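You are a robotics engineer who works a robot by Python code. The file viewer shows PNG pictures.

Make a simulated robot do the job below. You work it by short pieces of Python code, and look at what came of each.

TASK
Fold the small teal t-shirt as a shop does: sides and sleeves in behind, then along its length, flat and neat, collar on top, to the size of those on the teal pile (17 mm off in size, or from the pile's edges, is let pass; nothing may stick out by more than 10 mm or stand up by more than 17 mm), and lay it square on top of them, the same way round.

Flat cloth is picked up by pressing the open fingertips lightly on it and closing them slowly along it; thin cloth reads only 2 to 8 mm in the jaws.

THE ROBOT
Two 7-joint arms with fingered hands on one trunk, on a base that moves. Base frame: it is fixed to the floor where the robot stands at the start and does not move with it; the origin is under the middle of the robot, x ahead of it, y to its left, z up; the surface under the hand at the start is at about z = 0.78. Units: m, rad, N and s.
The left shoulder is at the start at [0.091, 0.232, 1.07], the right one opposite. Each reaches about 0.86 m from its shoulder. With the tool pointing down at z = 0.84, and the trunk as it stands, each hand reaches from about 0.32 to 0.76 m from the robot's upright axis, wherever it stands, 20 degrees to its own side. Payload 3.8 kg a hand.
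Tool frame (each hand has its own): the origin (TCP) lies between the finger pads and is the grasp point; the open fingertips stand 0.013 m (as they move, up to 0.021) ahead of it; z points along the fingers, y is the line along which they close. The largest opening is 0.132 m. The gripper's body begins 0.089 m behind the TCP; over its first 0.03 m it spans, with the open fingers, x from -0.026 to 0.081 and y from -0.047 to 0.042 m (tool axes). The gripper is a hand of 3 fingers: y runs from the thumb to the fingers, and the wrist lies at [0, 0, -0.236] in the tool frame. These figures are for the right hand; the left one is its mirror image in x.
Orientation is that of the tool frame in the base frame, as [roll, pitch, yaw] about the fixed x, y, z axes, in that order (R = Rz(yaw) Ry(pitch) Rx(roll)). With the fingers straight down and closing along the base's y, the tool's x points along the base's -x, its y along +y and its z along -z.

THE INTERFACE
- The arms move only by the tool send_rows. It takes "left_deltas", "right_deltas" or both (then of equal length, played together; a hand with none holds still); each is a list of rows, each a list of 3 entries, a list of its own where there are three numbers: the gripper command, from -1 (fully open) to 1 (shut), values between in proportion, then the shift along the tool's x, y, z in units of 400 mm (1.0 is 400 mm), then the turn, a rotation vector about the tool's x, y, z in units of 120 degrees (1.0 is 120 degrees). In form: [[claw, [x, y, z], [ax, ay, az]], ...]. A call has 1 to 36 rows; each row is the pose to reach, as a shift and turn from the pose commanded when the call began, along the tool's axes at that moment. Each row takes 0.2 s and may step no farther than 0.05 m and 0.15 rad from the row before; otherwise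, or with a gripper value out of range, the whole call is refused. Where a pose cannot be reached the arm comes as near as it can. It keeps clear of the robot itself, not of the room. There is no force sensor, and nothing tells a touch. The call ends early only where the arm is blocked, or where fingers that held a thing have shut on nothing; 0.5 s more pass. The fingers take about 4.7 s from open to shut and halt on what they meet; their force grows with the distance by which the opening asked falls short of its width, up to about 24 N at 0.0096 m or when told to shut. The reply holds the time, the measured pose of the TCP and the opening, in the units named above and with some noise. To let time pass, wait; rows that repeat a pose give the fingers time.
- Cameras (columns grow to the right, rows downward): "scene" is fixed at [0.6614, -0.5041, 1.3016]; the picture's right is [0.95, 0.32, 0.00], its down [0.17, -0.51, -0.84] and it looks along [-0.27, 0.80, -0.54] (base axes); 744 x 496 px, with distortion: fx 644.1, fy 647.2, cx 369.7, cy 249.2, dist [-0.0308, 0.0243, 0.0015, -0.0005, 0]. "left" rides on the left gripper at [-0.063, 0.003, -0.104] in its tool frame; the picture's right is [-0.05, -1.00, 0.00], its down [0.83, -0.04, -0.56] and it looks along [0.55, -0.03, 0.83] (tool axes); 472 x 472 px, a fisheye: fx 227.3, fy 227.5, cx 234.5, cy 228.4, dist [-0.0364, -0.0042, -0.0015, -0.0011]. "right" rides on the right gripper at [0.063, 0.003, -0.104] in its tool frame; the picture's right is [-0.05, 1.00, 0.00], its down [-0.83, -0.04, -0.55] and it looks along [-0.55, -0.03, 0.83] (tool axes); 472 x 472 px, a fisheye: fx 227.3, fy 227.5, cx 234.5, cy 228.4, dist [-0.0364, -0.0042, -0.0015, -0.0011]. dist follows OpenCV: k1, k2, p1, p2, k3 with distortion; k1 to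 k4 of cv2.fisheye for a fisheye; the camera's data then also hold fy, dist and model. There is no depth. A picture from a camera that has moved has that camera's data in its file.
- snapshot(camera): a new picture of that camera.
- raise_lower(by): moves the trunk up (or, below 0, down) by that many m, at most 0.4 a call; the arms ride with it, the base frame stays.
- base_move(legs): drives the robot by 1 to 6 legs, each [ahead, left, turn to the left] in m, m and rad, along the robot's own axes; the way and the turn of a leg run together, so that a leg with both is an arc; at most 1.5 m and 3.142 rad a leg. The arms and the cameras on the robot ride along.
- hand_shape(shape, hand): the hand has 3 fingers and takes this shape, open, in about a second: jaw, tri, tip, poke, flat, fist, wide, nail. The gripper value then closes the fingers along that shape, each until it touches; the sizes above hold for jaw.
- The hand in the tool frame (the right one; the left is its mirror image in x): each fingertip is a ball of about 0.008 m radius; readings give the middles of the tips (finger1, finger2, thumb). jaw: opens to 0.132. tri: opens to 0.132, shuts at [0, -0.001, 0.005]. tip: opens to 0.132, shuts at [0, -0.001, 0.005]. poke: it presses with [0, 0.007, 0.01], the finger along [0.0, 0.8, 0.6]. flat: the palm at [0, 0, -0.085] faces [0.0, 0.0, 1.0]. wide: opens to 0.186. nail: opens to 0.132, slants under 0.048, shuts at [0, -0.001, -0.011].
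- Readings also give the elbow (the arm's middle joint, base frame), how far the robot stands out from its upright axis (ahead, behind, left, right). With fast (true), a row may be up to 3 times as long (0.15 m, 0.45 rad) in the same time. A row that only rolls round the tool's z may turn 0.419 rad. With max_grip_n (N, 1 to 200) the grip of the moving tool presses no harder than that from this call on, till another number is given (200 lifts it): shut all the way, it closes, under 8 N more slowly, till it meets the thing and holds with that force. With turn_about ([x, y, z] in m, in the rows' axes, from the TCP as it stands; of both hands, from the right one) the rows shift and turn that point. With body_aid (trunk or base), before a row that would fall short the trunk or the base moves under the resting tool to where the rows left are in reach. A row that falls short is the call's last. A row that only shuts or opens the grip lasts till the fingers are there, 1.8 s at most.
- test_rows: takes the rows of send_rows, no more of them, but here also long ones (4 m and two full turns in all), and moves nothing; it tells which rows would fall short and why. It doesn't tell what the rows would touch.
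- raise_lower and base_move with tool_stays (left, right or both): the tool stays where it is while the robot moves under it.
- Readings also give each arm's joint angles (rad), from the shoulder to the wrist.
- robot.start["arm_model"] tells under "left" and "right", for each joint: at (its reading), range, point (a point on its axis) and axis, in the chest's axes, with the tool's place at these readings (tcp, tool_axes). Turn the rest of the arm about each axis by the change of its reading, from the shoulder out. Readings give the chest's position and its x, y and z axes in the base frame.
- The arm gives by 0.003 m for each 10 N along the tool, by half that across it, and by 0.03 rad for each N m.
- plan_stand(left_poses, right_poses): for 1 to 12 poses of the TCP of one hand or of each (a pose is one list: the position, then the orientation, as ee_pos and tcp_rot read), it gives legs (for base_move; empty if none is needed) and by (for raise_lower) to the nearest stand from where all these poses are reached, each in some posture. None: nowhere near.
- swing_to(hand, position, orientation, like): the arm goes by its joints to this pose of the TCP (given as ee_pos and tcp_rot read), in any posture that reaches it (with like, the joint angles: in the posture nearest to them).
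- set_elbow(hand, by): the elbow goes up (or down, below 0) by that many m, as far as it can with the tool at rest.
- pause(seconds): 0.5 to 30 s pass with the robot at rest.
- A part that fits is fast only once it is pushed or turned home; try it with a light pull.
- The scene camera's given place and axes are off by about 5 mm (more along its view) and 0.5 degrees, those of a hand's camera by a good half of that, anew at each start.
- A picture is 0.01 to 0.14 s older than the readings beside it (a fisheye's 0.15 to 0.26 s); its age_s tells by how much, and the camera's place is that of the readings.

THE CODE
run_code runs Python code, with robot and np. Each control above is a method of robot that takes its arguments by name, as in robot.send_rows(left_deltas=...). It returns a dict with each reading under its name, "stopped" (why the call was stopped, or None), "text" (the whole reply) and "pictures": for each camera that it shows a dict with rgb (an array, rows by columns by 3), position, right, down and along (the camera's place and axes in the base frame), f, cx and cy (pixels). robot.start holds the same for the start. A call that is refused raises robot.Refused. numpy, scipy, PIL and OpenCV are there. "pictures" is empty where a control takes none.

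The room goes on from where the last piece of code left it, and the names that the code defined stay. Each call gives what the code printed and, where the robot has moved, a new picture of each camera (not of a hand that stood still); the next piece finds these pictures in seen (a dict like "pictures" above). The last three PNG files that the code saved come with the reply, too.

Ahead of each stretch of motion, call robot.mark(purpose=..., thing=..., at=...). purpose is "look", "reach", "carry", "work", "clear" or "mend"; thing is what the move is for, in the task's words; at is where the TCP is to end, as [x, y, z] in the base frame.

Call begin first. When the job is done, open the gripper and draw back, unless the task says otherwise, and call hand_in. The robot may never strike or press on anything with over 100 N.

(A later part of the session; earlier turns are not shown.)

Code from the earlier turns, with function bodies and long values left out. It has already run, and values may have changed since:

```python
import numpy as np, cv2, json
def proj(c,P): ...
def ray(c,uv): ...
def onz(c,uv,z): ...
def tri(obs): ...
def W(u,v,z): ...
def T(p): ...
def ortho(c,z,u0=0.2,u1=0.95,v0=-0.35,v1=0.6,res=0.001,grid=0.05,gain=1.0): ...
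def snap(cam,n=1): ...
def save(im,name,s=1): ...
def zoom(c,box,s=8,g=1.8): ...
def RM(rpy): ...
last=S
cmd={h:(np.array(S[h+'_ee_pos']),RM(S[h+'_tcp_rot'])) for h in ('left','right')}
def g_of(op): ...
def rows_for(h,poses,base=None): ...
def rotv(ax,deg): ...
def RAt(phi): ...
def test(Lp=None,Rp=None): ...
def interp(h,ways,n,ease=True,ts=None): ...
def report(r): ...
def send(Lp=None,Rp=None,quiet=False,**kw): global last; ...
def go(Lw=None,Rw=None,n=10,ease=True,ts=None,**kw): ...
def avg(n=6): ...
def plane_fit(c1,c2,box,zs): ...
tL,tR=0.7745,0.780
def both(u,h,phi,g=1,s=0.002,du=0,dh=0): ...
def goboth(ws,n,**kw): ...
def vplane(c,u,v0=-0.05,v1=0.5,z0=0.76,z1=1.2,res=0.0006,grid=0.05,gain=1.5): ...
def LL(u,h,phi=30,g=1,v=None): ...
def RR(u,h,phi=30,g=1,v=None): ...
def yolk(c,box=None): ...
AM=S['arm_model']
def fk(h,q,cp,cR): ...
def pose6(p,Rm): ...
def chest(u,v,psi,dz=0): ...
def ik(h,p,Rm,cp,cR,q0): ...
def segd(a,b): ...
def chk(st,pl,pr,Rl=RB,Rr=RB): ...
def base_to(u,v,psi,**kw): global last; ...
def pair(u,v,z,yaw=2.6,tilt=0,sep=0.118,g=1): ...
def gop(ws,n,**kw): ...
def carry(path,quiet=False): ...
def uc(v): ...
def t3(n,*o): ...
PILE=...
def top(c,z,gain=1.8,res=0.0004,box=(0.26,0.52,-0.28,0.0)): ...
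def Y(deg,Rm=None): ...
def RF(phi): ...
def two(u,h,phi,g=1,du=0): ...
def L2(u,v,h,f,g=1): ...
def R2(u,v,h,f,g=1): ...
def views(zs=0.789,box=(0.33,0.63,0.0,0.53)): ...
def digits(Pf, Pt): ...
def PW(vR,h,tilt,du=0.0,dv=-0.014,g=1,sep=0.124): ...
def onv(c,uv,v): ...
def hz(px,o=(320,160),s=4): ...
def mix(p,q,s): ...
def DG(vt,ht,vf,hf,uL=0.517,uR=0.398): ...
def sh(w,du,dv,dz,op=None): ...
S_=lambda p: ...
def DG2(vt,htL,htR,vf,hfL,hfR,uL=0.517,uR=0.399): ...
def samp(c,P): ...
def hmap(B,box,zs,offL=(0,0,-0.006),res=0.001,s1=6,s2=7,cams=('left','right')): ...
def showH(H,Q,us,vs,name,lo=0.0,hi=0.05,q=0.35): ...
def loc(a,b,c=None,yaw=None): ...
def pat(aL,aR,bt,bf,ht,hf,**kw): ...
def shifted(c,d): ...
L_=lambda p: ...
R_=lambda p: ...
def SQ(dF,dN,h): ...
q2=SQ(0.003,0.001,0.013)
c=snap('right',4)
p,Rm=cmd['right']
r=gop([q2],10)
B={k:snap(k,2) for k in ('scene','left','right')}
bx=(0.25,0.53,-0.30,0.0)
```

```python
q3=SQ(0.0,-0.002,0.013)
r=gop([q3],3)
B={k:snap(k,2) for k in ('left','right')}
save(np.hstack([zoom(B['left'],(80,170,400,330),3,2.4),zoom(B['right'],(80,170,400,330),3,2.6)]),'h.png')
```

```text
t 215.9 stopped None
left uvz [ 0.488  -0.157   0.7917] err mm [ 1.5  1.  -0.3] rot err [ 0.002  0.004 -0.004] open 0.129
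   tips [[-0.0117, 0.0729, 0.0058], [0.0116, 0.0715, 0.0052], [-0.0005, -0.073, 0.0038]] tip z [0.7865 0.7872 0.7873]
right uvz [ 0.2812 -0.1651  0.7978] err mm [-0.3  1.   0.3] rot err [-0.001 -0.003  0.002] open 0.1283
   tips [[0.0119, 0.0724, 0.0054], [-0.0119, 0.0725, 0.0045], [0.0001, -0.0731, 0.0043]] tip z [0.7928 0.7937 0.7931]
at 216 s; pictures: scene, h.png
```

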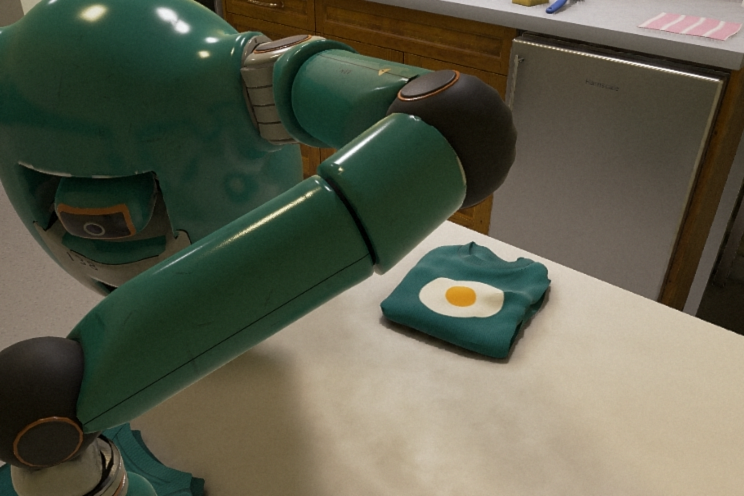

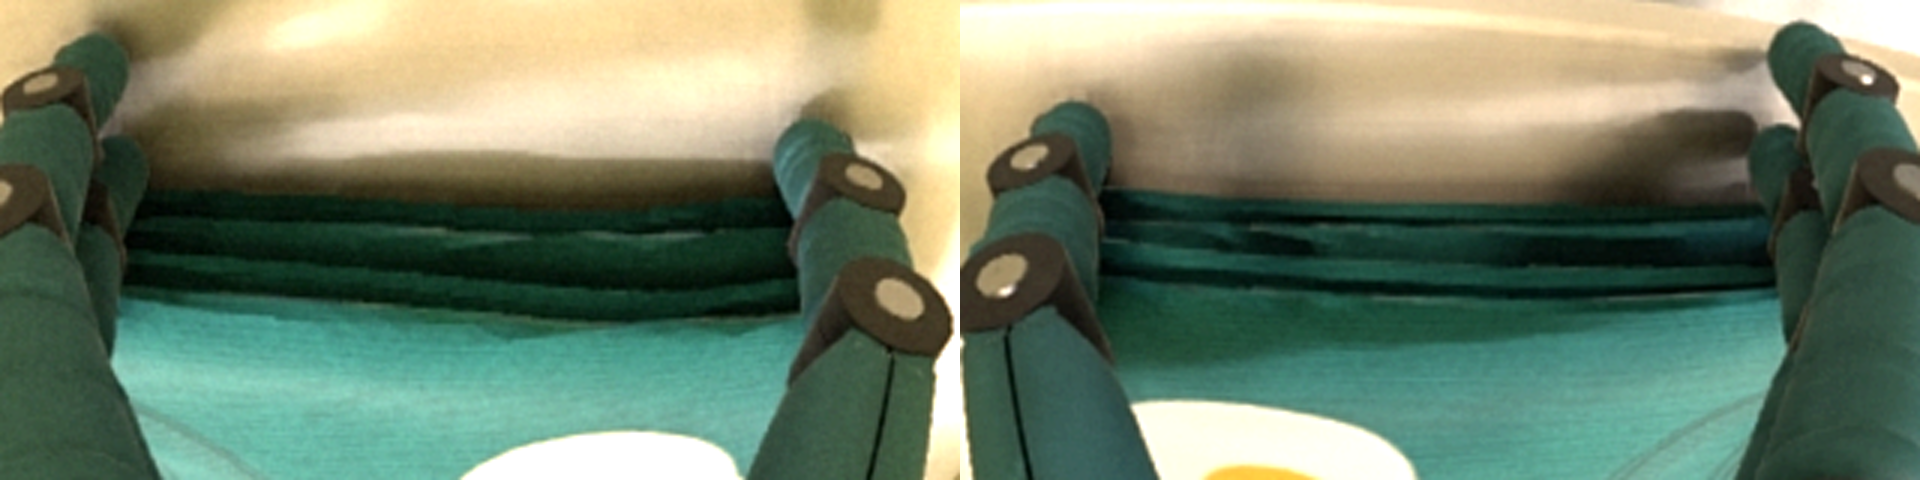

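```python
w1=SQ(0.010,0.008,0.018); w2=SQ(0.010,0.008,0.07); w3=pair(0.39,-0.115,0.91,3,0,0.17,g_of(0.105))
robot.mark(purpose='reach',thing='fold end of the small teal t-shirt',at=W(0.42,0.29,0.80).tolist())
r=gop([w1,w2,w3],10,ts=[0.2,0.55,1])
B={k:snap(k,4) for k in ('scene','left','right')}; Bpile=B
bx=(0.25,0.53,-0.30,0.0)
save(np.hstack([ortho(B['left'],0.812,*bx,0.0004,gain=1.8),ortho(B['right'],0.818,*bx,0.0004,gain=2.0)]),'o.png')
save(np.hstack([zoom(B['left'],(140,150,380,340),4,1.9),zoom(B['right'],(90,150,330,340),4,2.2)]),'h.png')
```

```text
t 218.3 stopped None
left uvz [ 0.4755 -0.1095  0.904 ] err mm [0.6 1.  0. ] rot err [ 0.001 -0.002 -0.003] open 0.1066
   tips [[-0.0122, 0.0579, 0.0069], [0.012, 0.0551, 0.0065], [0.0006, -0.0571, 0.0057]] tip z [0.8971 0.8975 0.8983]
right uvz [ 0.3059 -0.1173  0.9109] err mm [0.8 2.2 0.9] rot err [0.    0.    0.004] open 0.105
   tips [[0.0118, 0.0574, 0.0065], [-0.0125, 0.0569, 0.0059], [0.0005, -0.0594, 0.0048]] tip z [0.9044 0.905  0.9061]
at 218 s; pictures: scene, right, left, o.png, h.png
```

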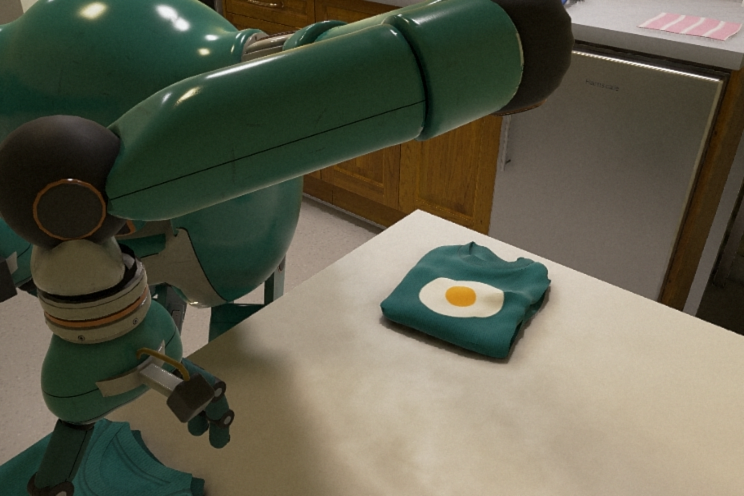

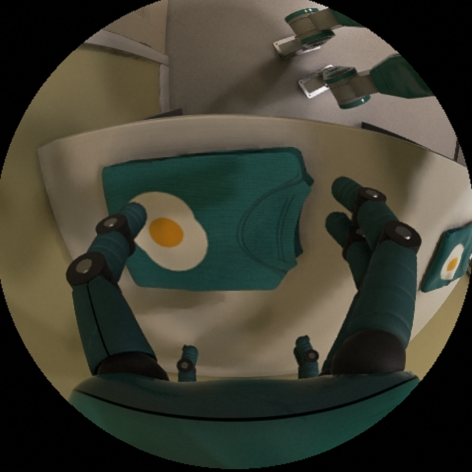

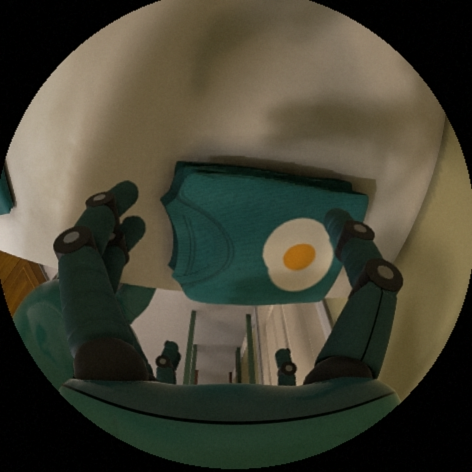

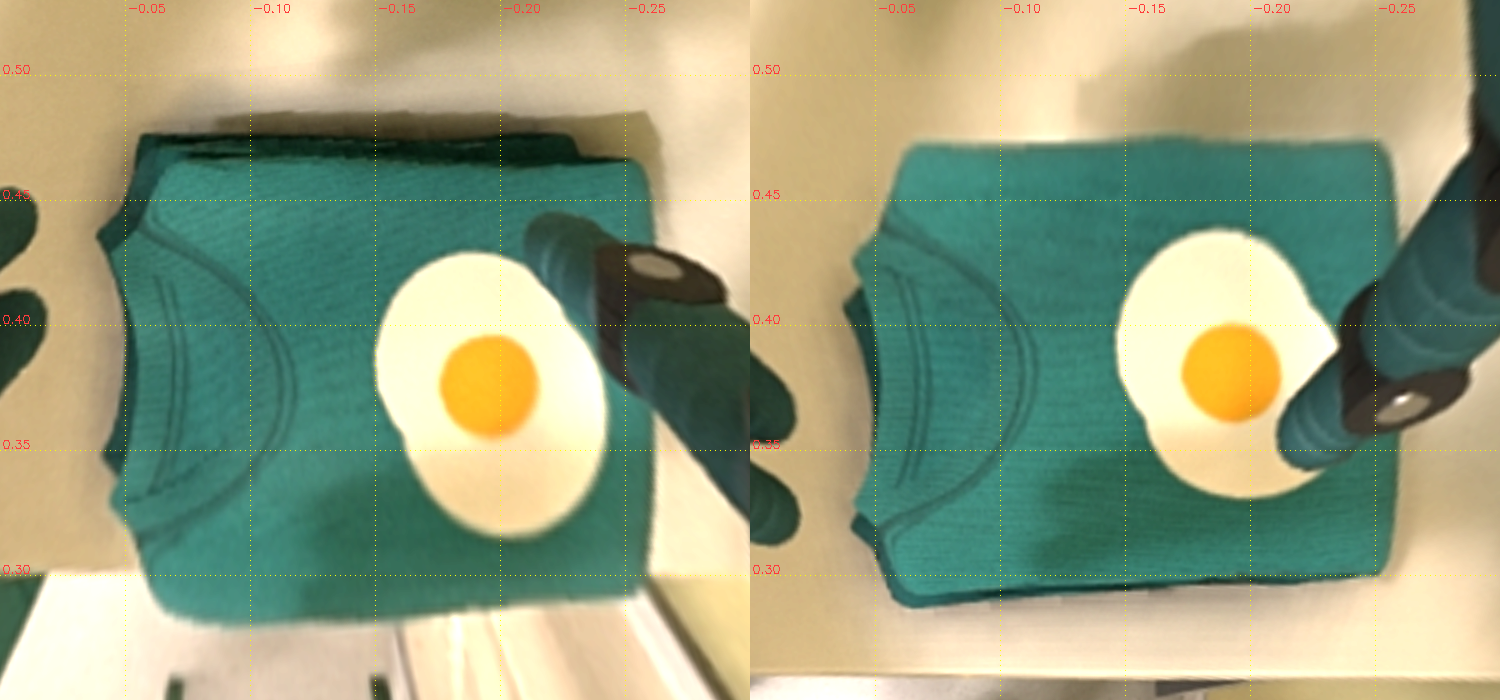

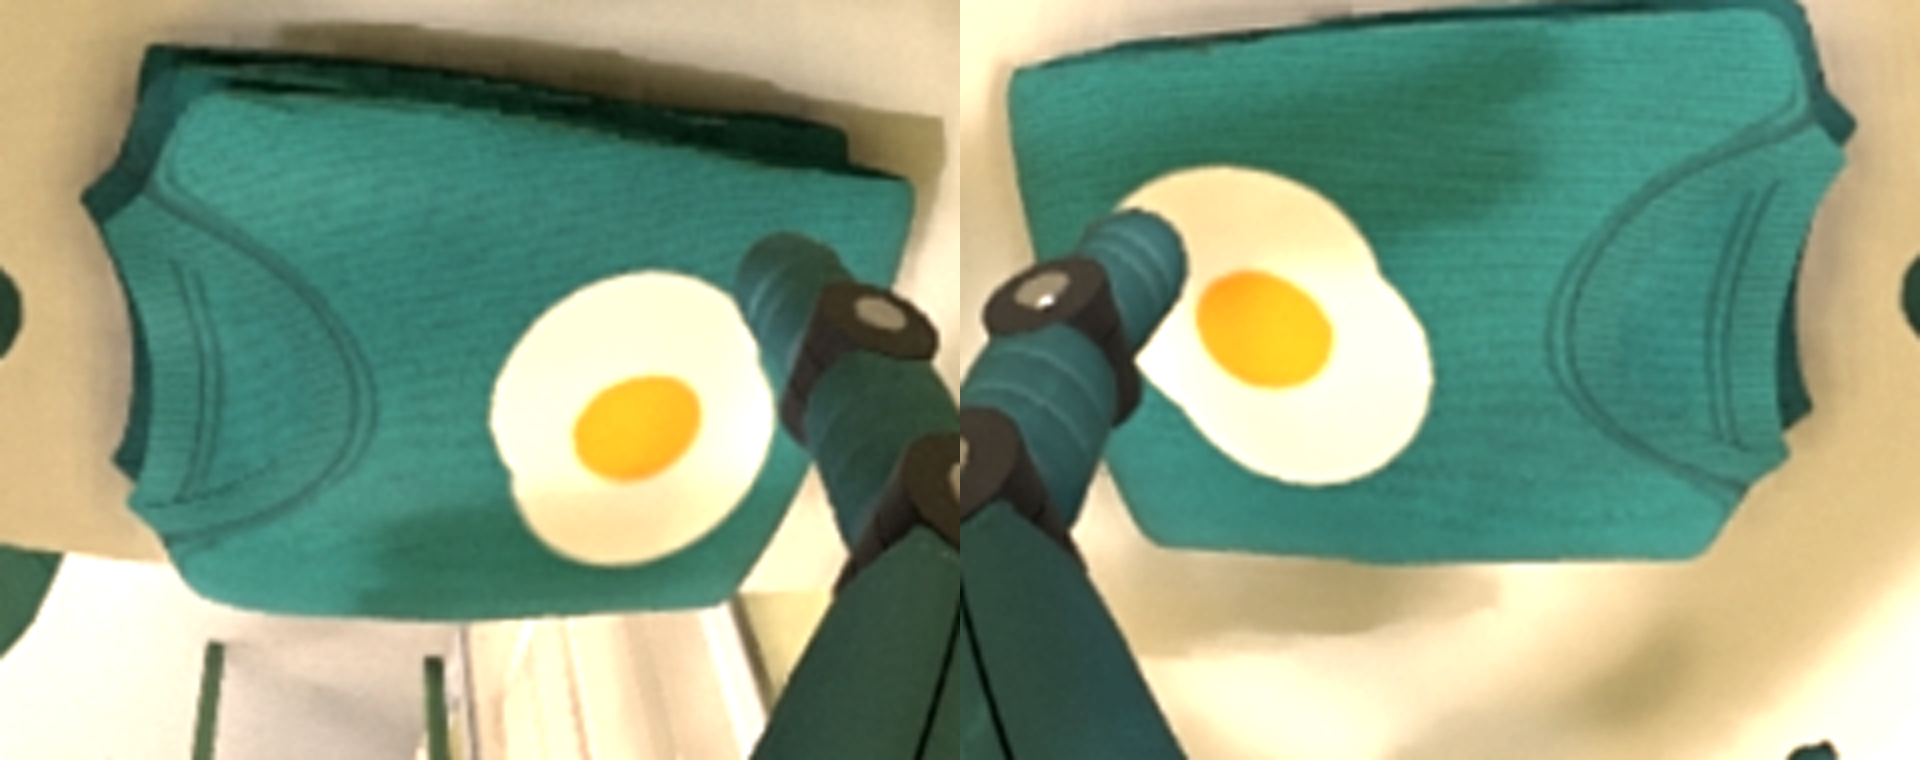

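```python
PILE_OLD=PILE.copy()
PILE=np.array([[0.293,-0.060],[0.300,-0.255],[0.470,-0.257],[0.468,-0.062],[0.427,-0.042],[0.329,-0.043],[0.293,-0.060]])
w1=pair(0.43,0.10,0.905,6,5,0.135,g_of(0.065)); w2=pair(0.472,0.275,0.875,7.5,8,0.12,g_of(0.034))
Lp=interp('left',[w1[0],w2[0]],15);Rp=interp('right',[w1[1],w2[1]],15)
r=send(Lp,Rp)
B={k:snap(k,4) for k in ('scene','left','right')}
box=(0.33,0.60,0.22,0.55)
save(np.hstack([ortho(B['left'],0.788,*box,0.0004,gain=1.6),ortho(B['right'],0.794,*box,0.0004,gain=1.8)]),'o.png')
```

```text
t 222.4 stopped None
left uvz [0.5302 0.271  0.8713] err mm [ -1.3 -11.8   2.3] rot err [-0.005  0.    -0.007] open 0.0346
   tips [[-0.0126, 0.0259, 0.0044], [0.0121, 0.0253, 0.0048], [0.0, -0.0267, 0.0041]] tip z [0.8704 0.87   0.8637]
right uvz [0.4146 0.2683 0.8749] err mm [ 2.1  1.1 -0.1] rot err [-0.003  0.003 -0.002] open 0.0339
   tips [[0.0118, 0.0255, 0.0054], [-0.012, 0.0255, 0.0053], [0.0001, -0.026, 0.0036]] tip z [0.8731 0.8731 0.8678]
at 222 s; pictures: scene, right, left, o.png
```

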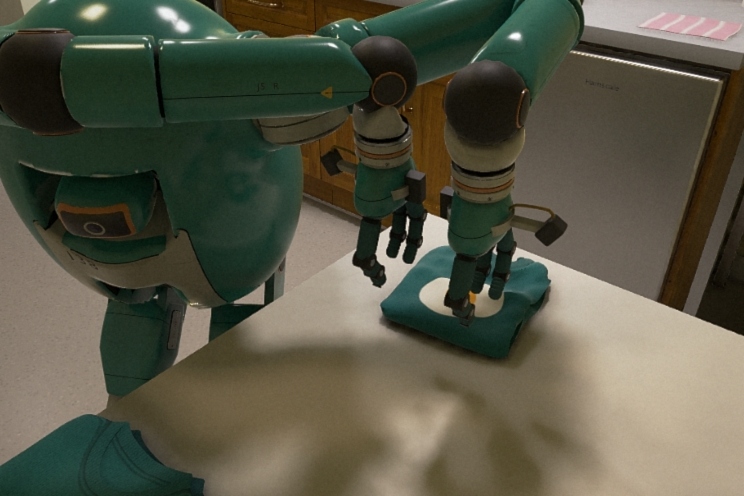

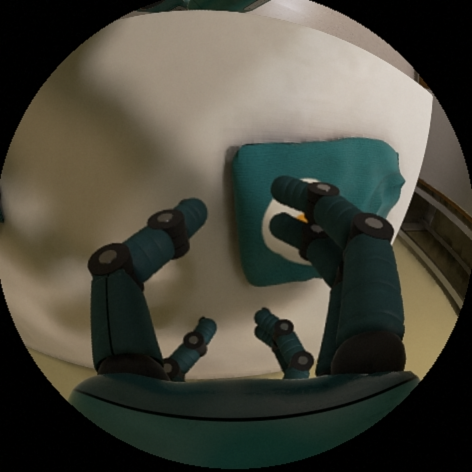

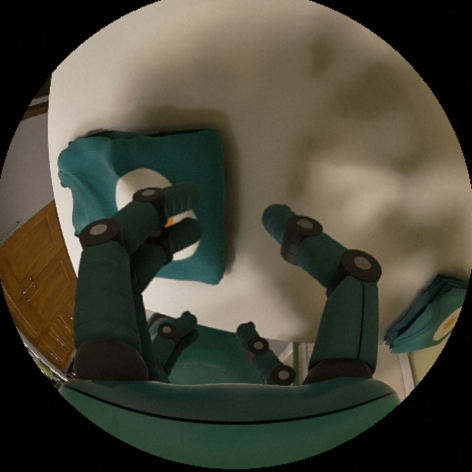

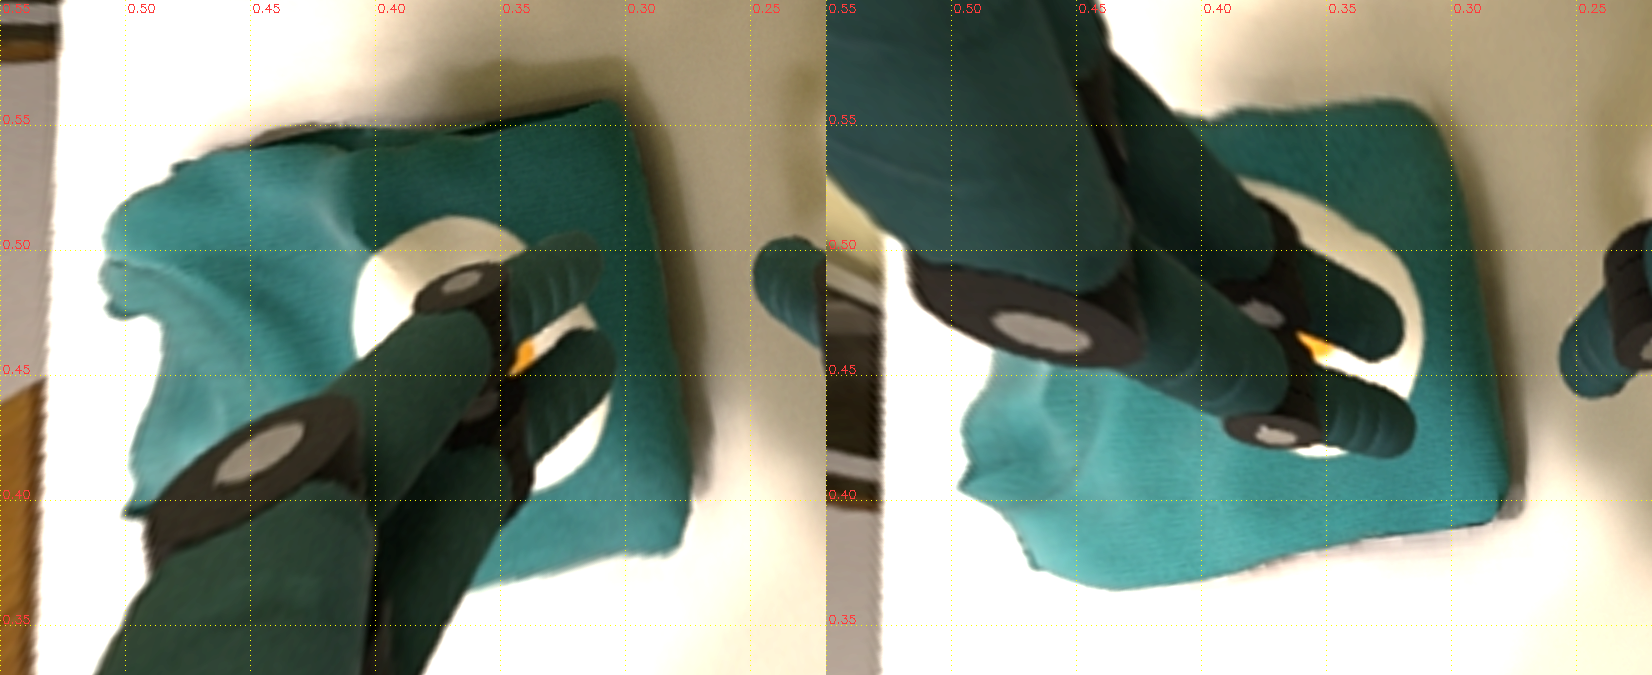

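```python
print(last['text'][:1400]); print(np.round(AM['left']['range'],2))
cmd['left']=(np.array(last['left_ee_pos']),RM(last['left_tcp_rot']))
def FG(u,v,t,bt,bf,ht,hf,yaw=7.5):
    c=np.array([u,v]); return digits((*loc(0,bf,c,yaw),t+hf),(*loc(0,bt,c,yaw),t+ht))
gl=FG(0.534,0.2955,tL,-0.018,0.026,0.009,0.0165); gr=FG(0.417,0.2785,tR,-0.018,0.026,0.009,0.0165)
gl2=FG(0.534,0.2955,tL,0.002,0.026,0.009,0.0165); gr2=FG(0.417,0.2785,tR,0.002,0.026,0.009,0.0165)
rr=test(interp('left',[gl,gl2],8),interp('right',[gr,gr2],8))
```

```text
time: 222.4
left_ee_pos: [0.5915, 0.0682, 0.8713]
left_tcp_rot: [3.007, -0.001, 2.908]
left_opening: 0.0346
left_shape: jaw
left_fingertips: [[-0.0126, 0.0259, 0.0044], [0.0121, 0.0253, 0.0048], [0.0, -0.0267, 0.0041]]
left_joint angles: [2.042, 2.559, -1.618, 2.51, -1.374, 1.573, -0.082]
left_elbow: [0.6, 0.3342, 1.1389]
left hand out of reach, approached as far as the arm can: row 15 (row 15: joint 2, 4 at its end (1 is at the shoulder); short by 0.013 m and 0.0 rad)
right_ee_pos: [0.4823, 0.1061, 0.8749]
right_tcp_rot: [3.005, -0.003, 2.913]
right_opening: 0.0339
right_shape: jaw
right_fingertips: [[0.0118, 0.0255, 0.0054], [-0.012, 0.0255, 0.0053], [0.0001, -0.026, 0.0036]]
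right_joint angles: [2.532, -0.415, -1.223, 0.976, 1.871, -1.436, -0.78]
right_elbow: [0.2089, -0.0621, 1.1151]
left joints allow a turn about the tool's z of: [2.793, -2.967]
right joints allow a turn about the tool's z of: [4.014, -2.094]
trunk travel left (down, up): [-0.356, 0.125]
robot x, y, heading: [0.1073, 0.1699, -1.349]
stands out: [0.32, 0.28, 0.58, 0.32]
chest position: [0.1191, 0.1278, 1.0565]
chest axes: [[0.1931, -0.8579, -0.4762], [0.9756, 0.2196, 0.0], [0.1046, -0.4646, 0.8793]]
[[-1.15  2.97]
 [-0.4   2.57]
 [-2.57  2.57]
 [ 0.03  2.51]
 [-2.86  2.86]
 [-2.01  2.01]
 [-3.    3.  ]]
right hand would fall short: row 2, 3, 4, 5, 6, 7, 8 (row 2: joint 2 at its end (1 is at the shoulder); short by 0.008 m and 0.0 rad; the last pose is in reach with the trunk moved by -0.05 m; with body_aid the robot looks for a place from which the rows are in reach)
left fingertips at the last pose, as now bent (base frame): [[0.623, 0.124, 0.795], [0.6, 0.13, 0.796], [0.601, 0.08, 0.779]]
right fingertips at the last pose, as now bent (base frame): [[0.486, 0.155, 0.8], [0.509, 0.149, 0.8], [0.487, 0.105, 0.784]]
at 222 s; pictures: scene
```

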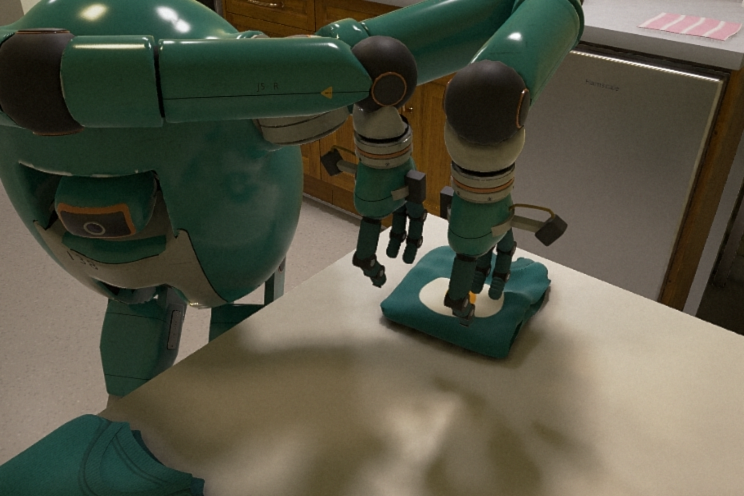

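```python
for st in [(0.035,0.25,-45),(0.035,0.24,-43)]: chk(st,gl2[0],gr2[0],gl2[1],gr2[1])
robot.mark(purpose='reach',thing='fold end of the small teal t-shirt',at=gr[0].tolist())
r_=base_to(0.035,0.25,-45,tool_stays='both'); report(r_); print(r_['left_joint angles'],r_['right_joint angles'])
B={k:snap(k,4) for k in ('scene','left','right')}
save(np.hstack([ortho(B['left'],0.7845,*box,0.0004,gain=1.6),ortho(B['right'],0.79,*box,0.0004,gain=1.8)]),'o.png')
```

```text
(0.035, 0.25, -45) err 0.0 0.0 gap 0.118 relbow [ 0.25 -0.02  1.1 ] ql [ 2.1  1.8 -1.9  2.3 -1.5  1.5  0.2] qr [ 2.4 -0.1 -1.6  1.3  2.1 -1.  -0.8]
(0.035, 0.24, -43) err 0.0 0.0 gap 0.118 relbow [ 0.26 -0.02  1.11] ql [ 2.1  1.8 -1.9  2.3 -1.5  1.5  0.2] qr [ 2.4 -0.1 -1.6  1.3  2.1 -1.  -0.7]
leg [-0.04521416644493264, 0.028998139108413663, 0.2058093399437142]
base [0.035 0.25  0.   ] -45.046371762966174 None
t 225.1 stopped None
left uvz [0.5292 0.2714 0.8719] err mm [0. 0. 0.] rot err [0. 0. 0.] open 0.0346
   tips [[-0.0126, 0.0259, 0.0044], [0.0121, 0.0253, 0.0048], [0.0, -0.0267, 0.0041]] tip z [0.8711 0.8707 0.8641]
right uvz [0.4132 0.2677 0.8739] err mm [0. 0. 0.] rot err [0. 0. 0.] open 0.0339
   tips [[0.0118, 0.0255, 0.0054], [-0.012, 0.0255, 0.0053], [0.0001, -0.026, 0.0036]] tip z [0.872  0.8721 0.8668]
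[2.063, 1.948, -1.534, 2.351, -1.33, 1.545, 0.173] [2.377, -0.063, -1.321, 1.309, 1.836, -1.405, -0.621]
at 225 s; pictures: scene, o.png
```

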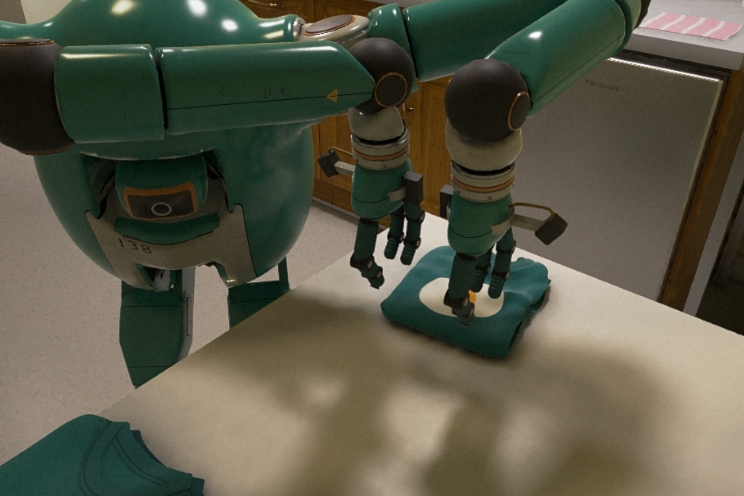

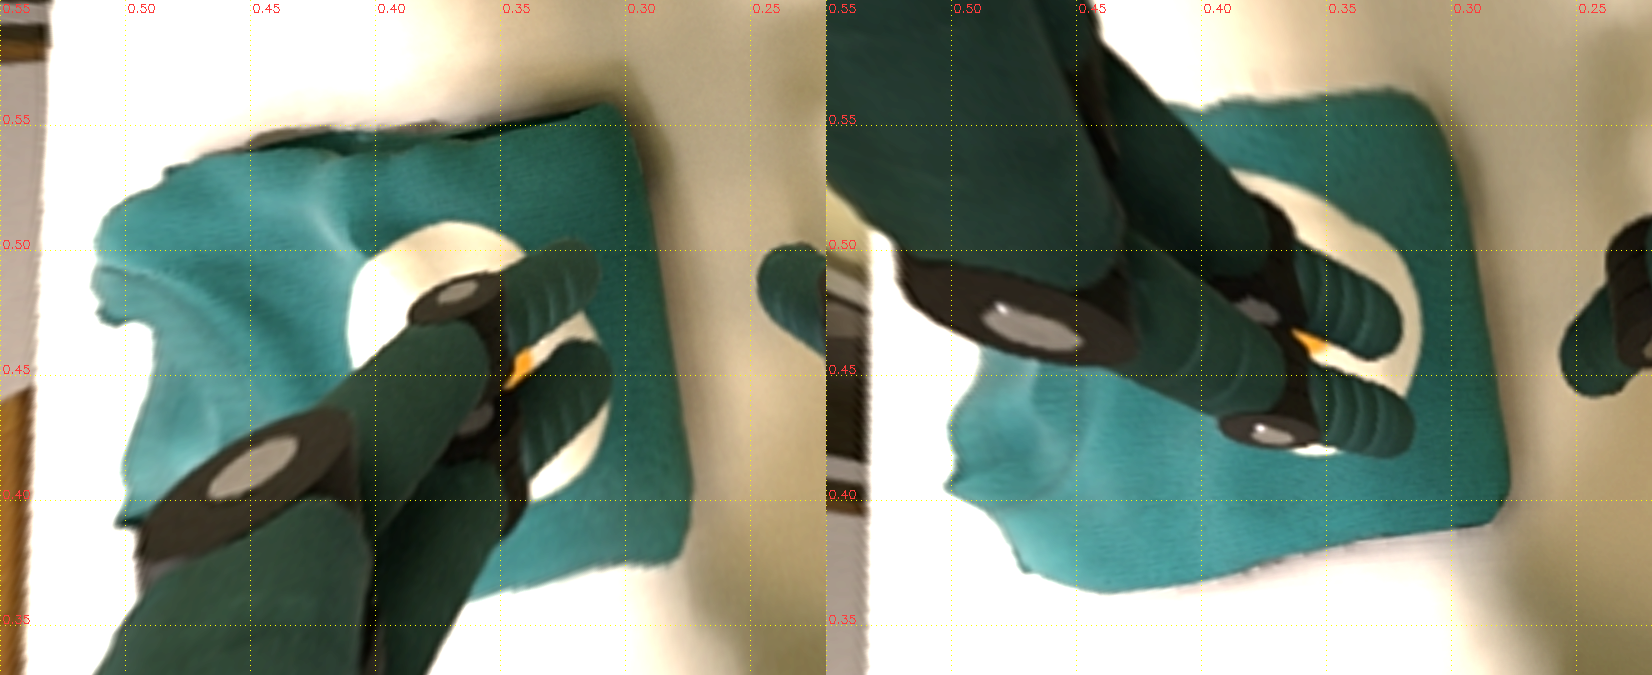

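```python
def FP(bt,ht=0.0095,hf=0.0165,bf=0.026): return (FG(0.532,0.2945,tL,bt,bf,ht,hf),FG(0.416,0.2785,tR,bt,bf,ht,hf))
p0_=FP(-0.019)
r=gop([sh(p0_,0,0,0.025),p0_],7,ts=[0.55,1])
B={k:snap(k,2) for k in ('scene','left','right')}
save(np.hstack([zoom(B['left'],(100,130,340,330),4,2.0),zoom(B['right'],(130,130,370,330),4,2.2)]),'h.png')
save(zoom(B['scene'],(330,230,570,410),5,2.0),'z.png')
```

```text
t 227.0 stopped None
left uvz [0.5315 0.2966 0.7949] err mm [-0.2 -0.5  3. ] rot err [-0.001 -0.003 -0.002] open 0.0314
   tips [[-0.0121, 0.0232, 0.0051], [0.0123, 0.0244, 0.0046], [-0.0004, -0.0232, 0.0042]] tip z [0.7939 0.7946 0.7867]
right uvz [0.4155 0.2806 0.7986] err mm [-0.1 -0.5  1.2] rot err [ 0.001 -0.003 -0.001] open 0.0304
   tips [[0.0119, 0.0232, 0.0056], [-0.0121, 0.0234, 0.0051], [0.0, -0.0232, 0.0043]] tip z [0.7971 0.7977 0.7903]
at 227 s; pictures: scene, right, left, h.png, z.png
```

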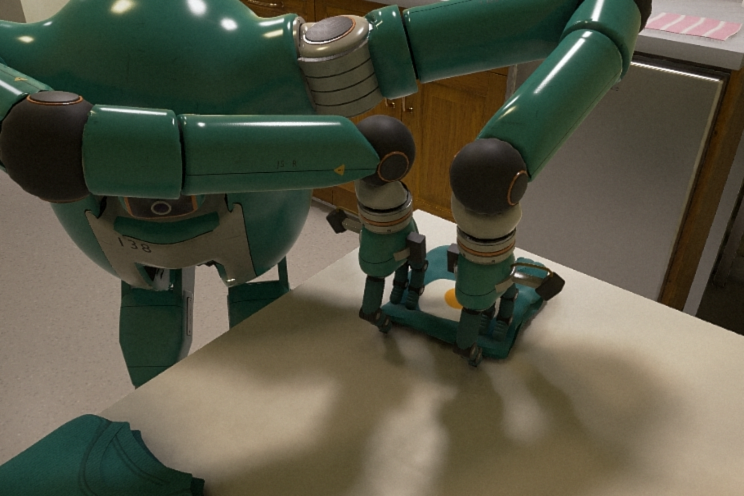

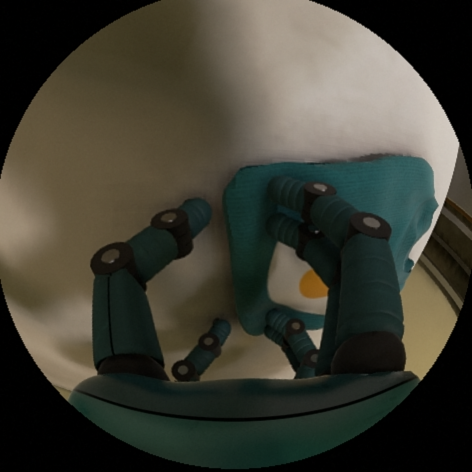

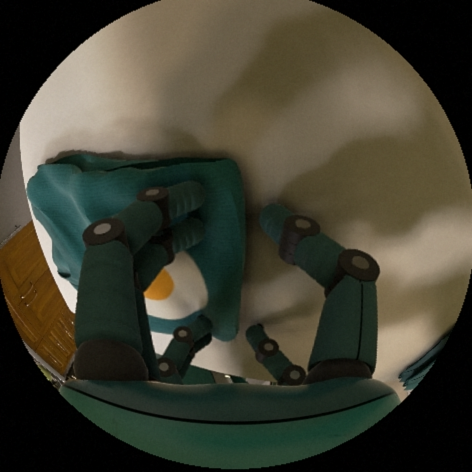

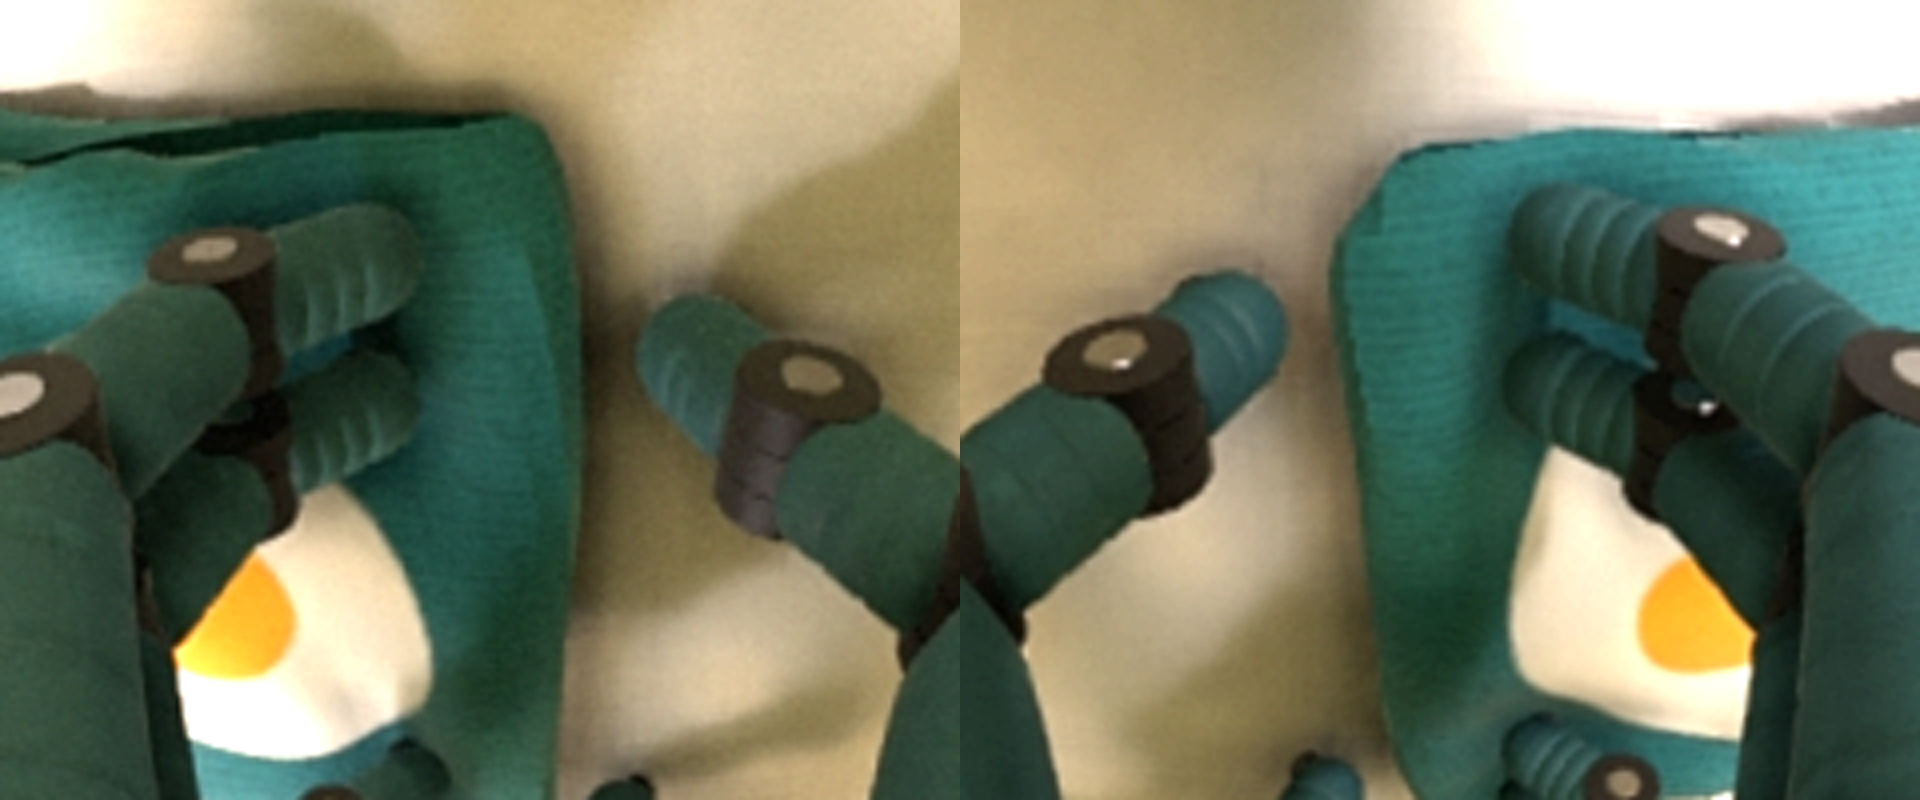

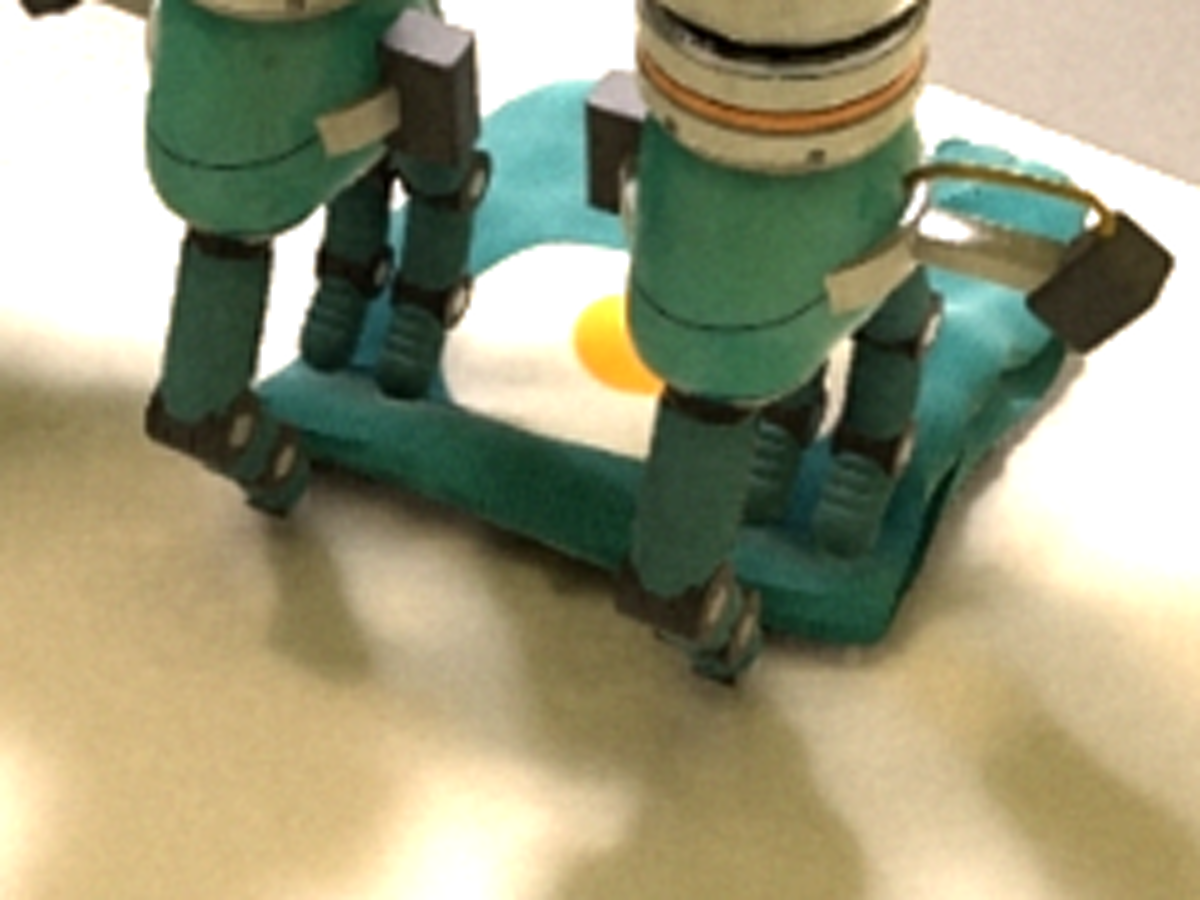

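```python
def FP(bt,ht=0.0092,hf=0.0165,bf=0.026,g=None):
    a,b=FG(0.532,0.2945,tL+0.002,bt,bf,ht,hf),FG(0.416,0.2785,tR,bt,bf,ht,hf)
    return (a,b) if g is None else ((a[0],a[1],g),(b[0],b[1],g))
rows=[FP(bt) for bt in (-0.015,-0.011,-0.007,-0.004,-0.001)]+[FP(0.001,g=g_of(0.012)),FP(0.001,g=1.0)]
robot.mark(purpose='reach',thing='pinch the fold end of the small teal t-shirt',at=rows[-1][1][0].tolist())
r=send([x[0] for x in rows],[x[1] for x in rows])
B={k:snap(k,2) for k in ('scene','left','right')}
save(np.hstack([zoom(B['left'],(100,130,340,330),4,2.0),zoom(B['right'],(130,130,370,330),4,2.2)]),'h.png')
save(zoom(B['scene'],(330,230,570,410),5,2.0),'z.png')
```

```text
t 229.6 stopped None
left uvz [0.5306 0.3056 0.7948] err mm [ 0.1 -0.8  1.2] rot err [-0.     0.002 -0.002] open 0.0051
   tips [[-0.0127, 0.0001, 0.0007], [0.0127, 0.0074, 0.0029], [0.0003, -0.0025, 0.0002]] tip z [0.7941 0.7944 0.7938]
right uvz [0.4142 0.29   0.7988] err mm [-0.3 -0.3  1.7] rot err [ 0.002 -0.002  0.   ] open 0.008
   tips [[0.0116, 0.0084, 0.0031], [-0.0119, 0.0093, 0.0041], [-0.0001, -0.0086, 0.0015]] tip z [0.7985 0.7979 0.7947]
at 230 s; pictures: scene, right, left, h.png, z.png
```

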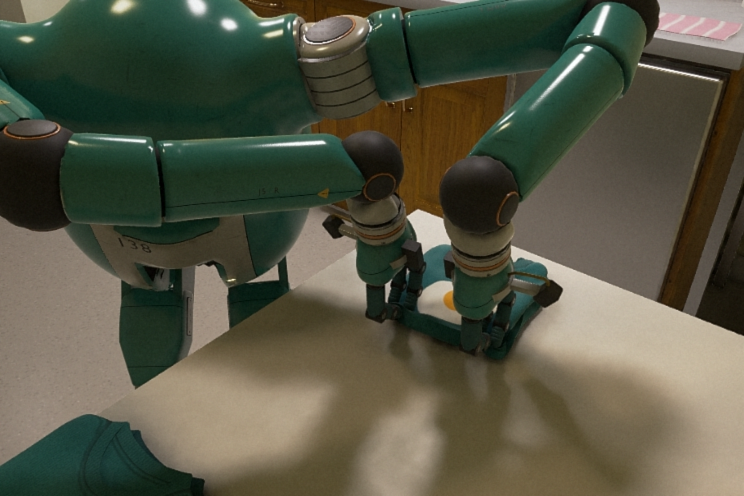

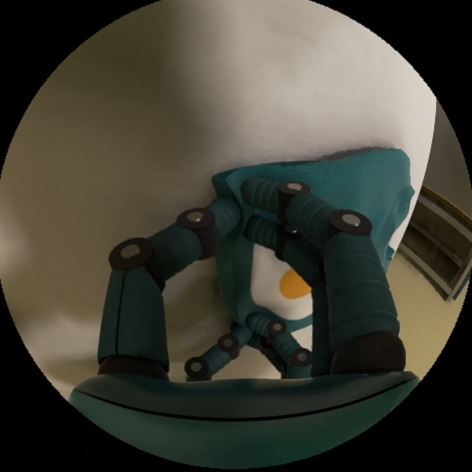

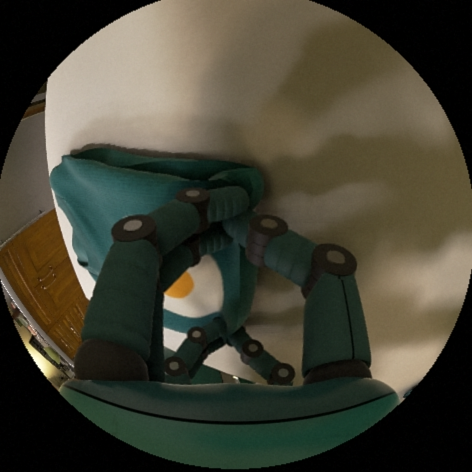

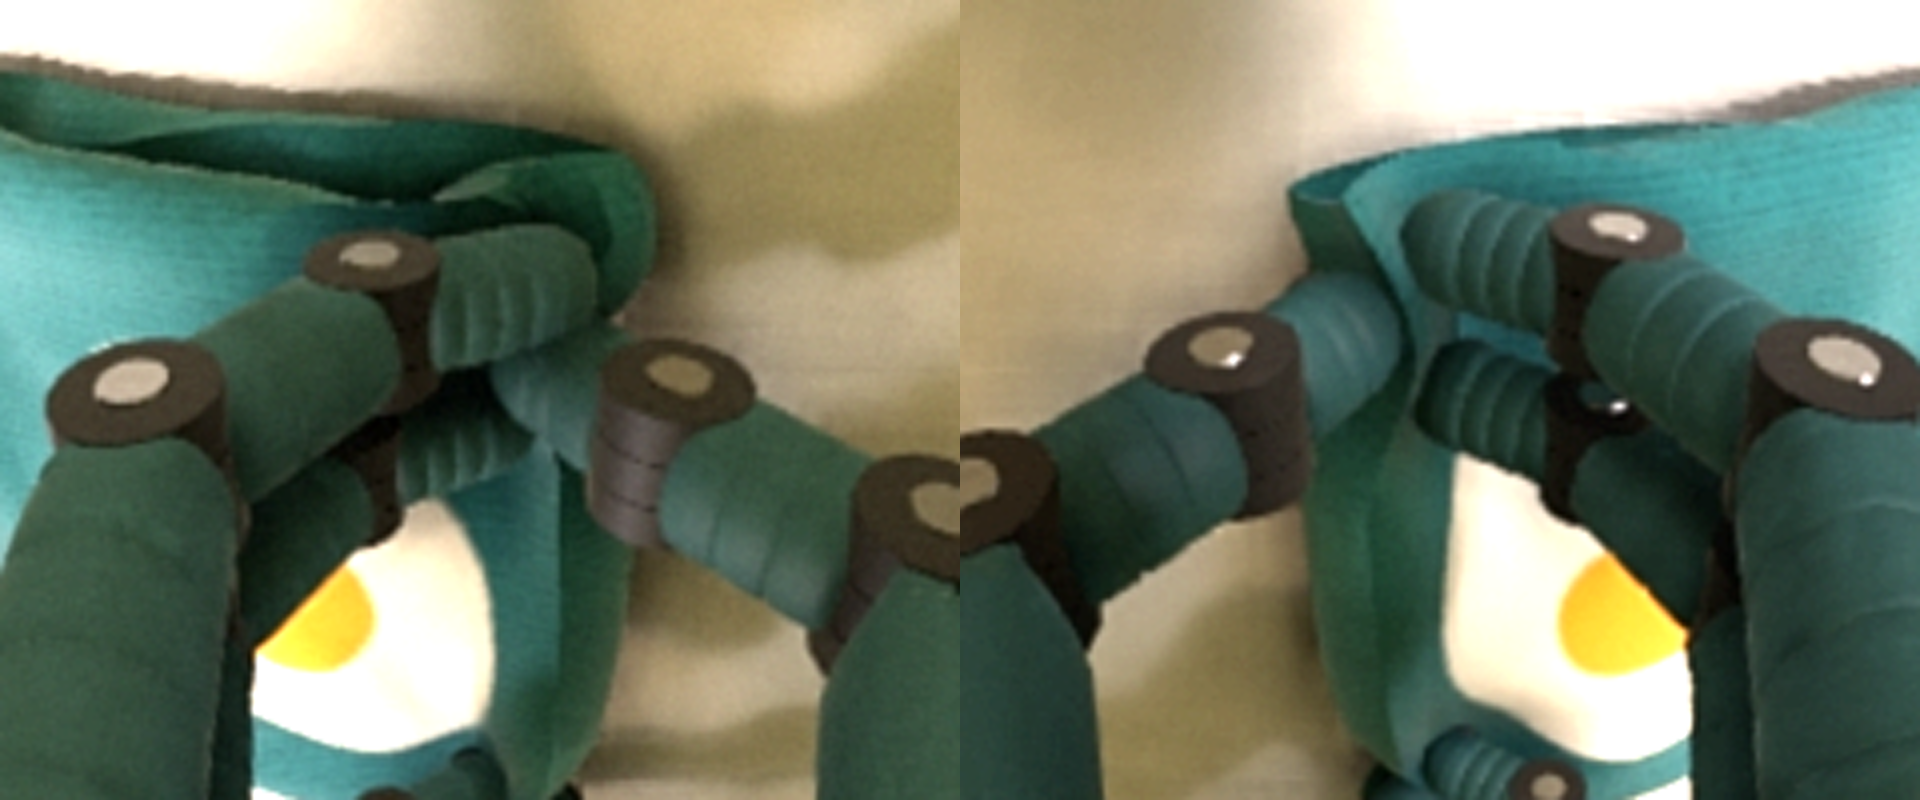

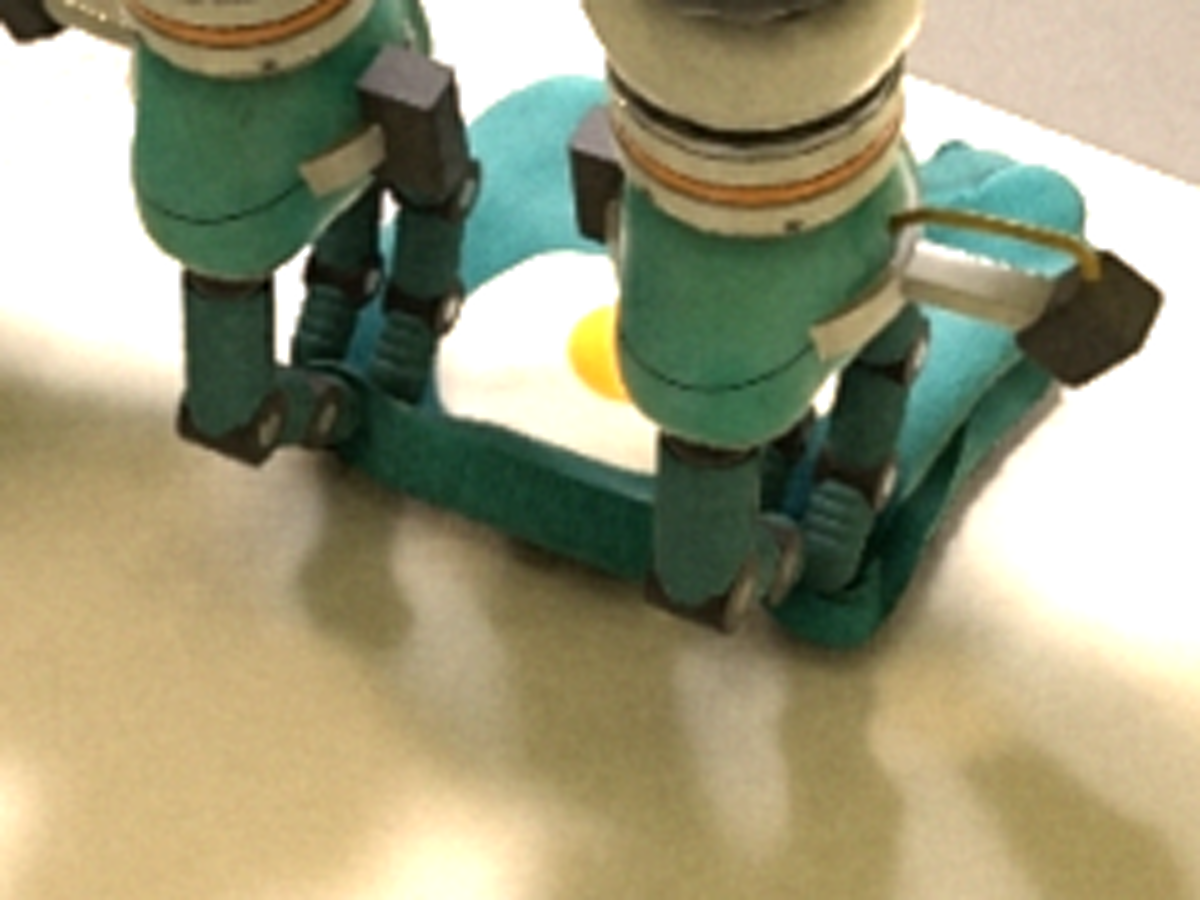

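```python
G0=rows[-1]
w=sh(G0,-0.002,-0.012,0.022)
robot.mark(purpose='carry',thing='folded small teal t-shirt',at=W(0.325,-0.245,0.835).tolist())
r=gop([w],4)
B={k:snap(k,2) for k in ('scene','left','right')}
save(np.hstack([zoom(B['left'],(100,130,340,330),4,2.0),zoom(B['right'],(130,130,370,330),4,2.2)]),'h.png')
save(zoom(B['scene'],(330,230,570,410),5,2.0),'z.png')
```

```text
t 231.2 stopped None
left uvz [0.5284 0.294  0.8151] err mm [-0.  -0.4 -0.5] rot err [-0.     0.004 -0.002] open 0.0038
   tips [[-0.0116, -0.0004, 0.0006], [0.0122, 0.0068, 0.0031], [0.0003, -0.0025, 0.0002]] tip z [0.8144 0.8143 0.8141]
right uvz [0.4128 0.2782 0.8188] err mm [ 0.4 -0.1 -0.3] rot err [0.    0.    0.002] open 0.007
   tips [[0.0118, 0.0076, 0.003], [-0.0118, 0.0087, 0.0044], [0.0011, -0.0071, 0.0015]] tip z [0.8183 0.8174 0.8151]
at 231 s; pictures: scene, right, left, h.png, z.png
```

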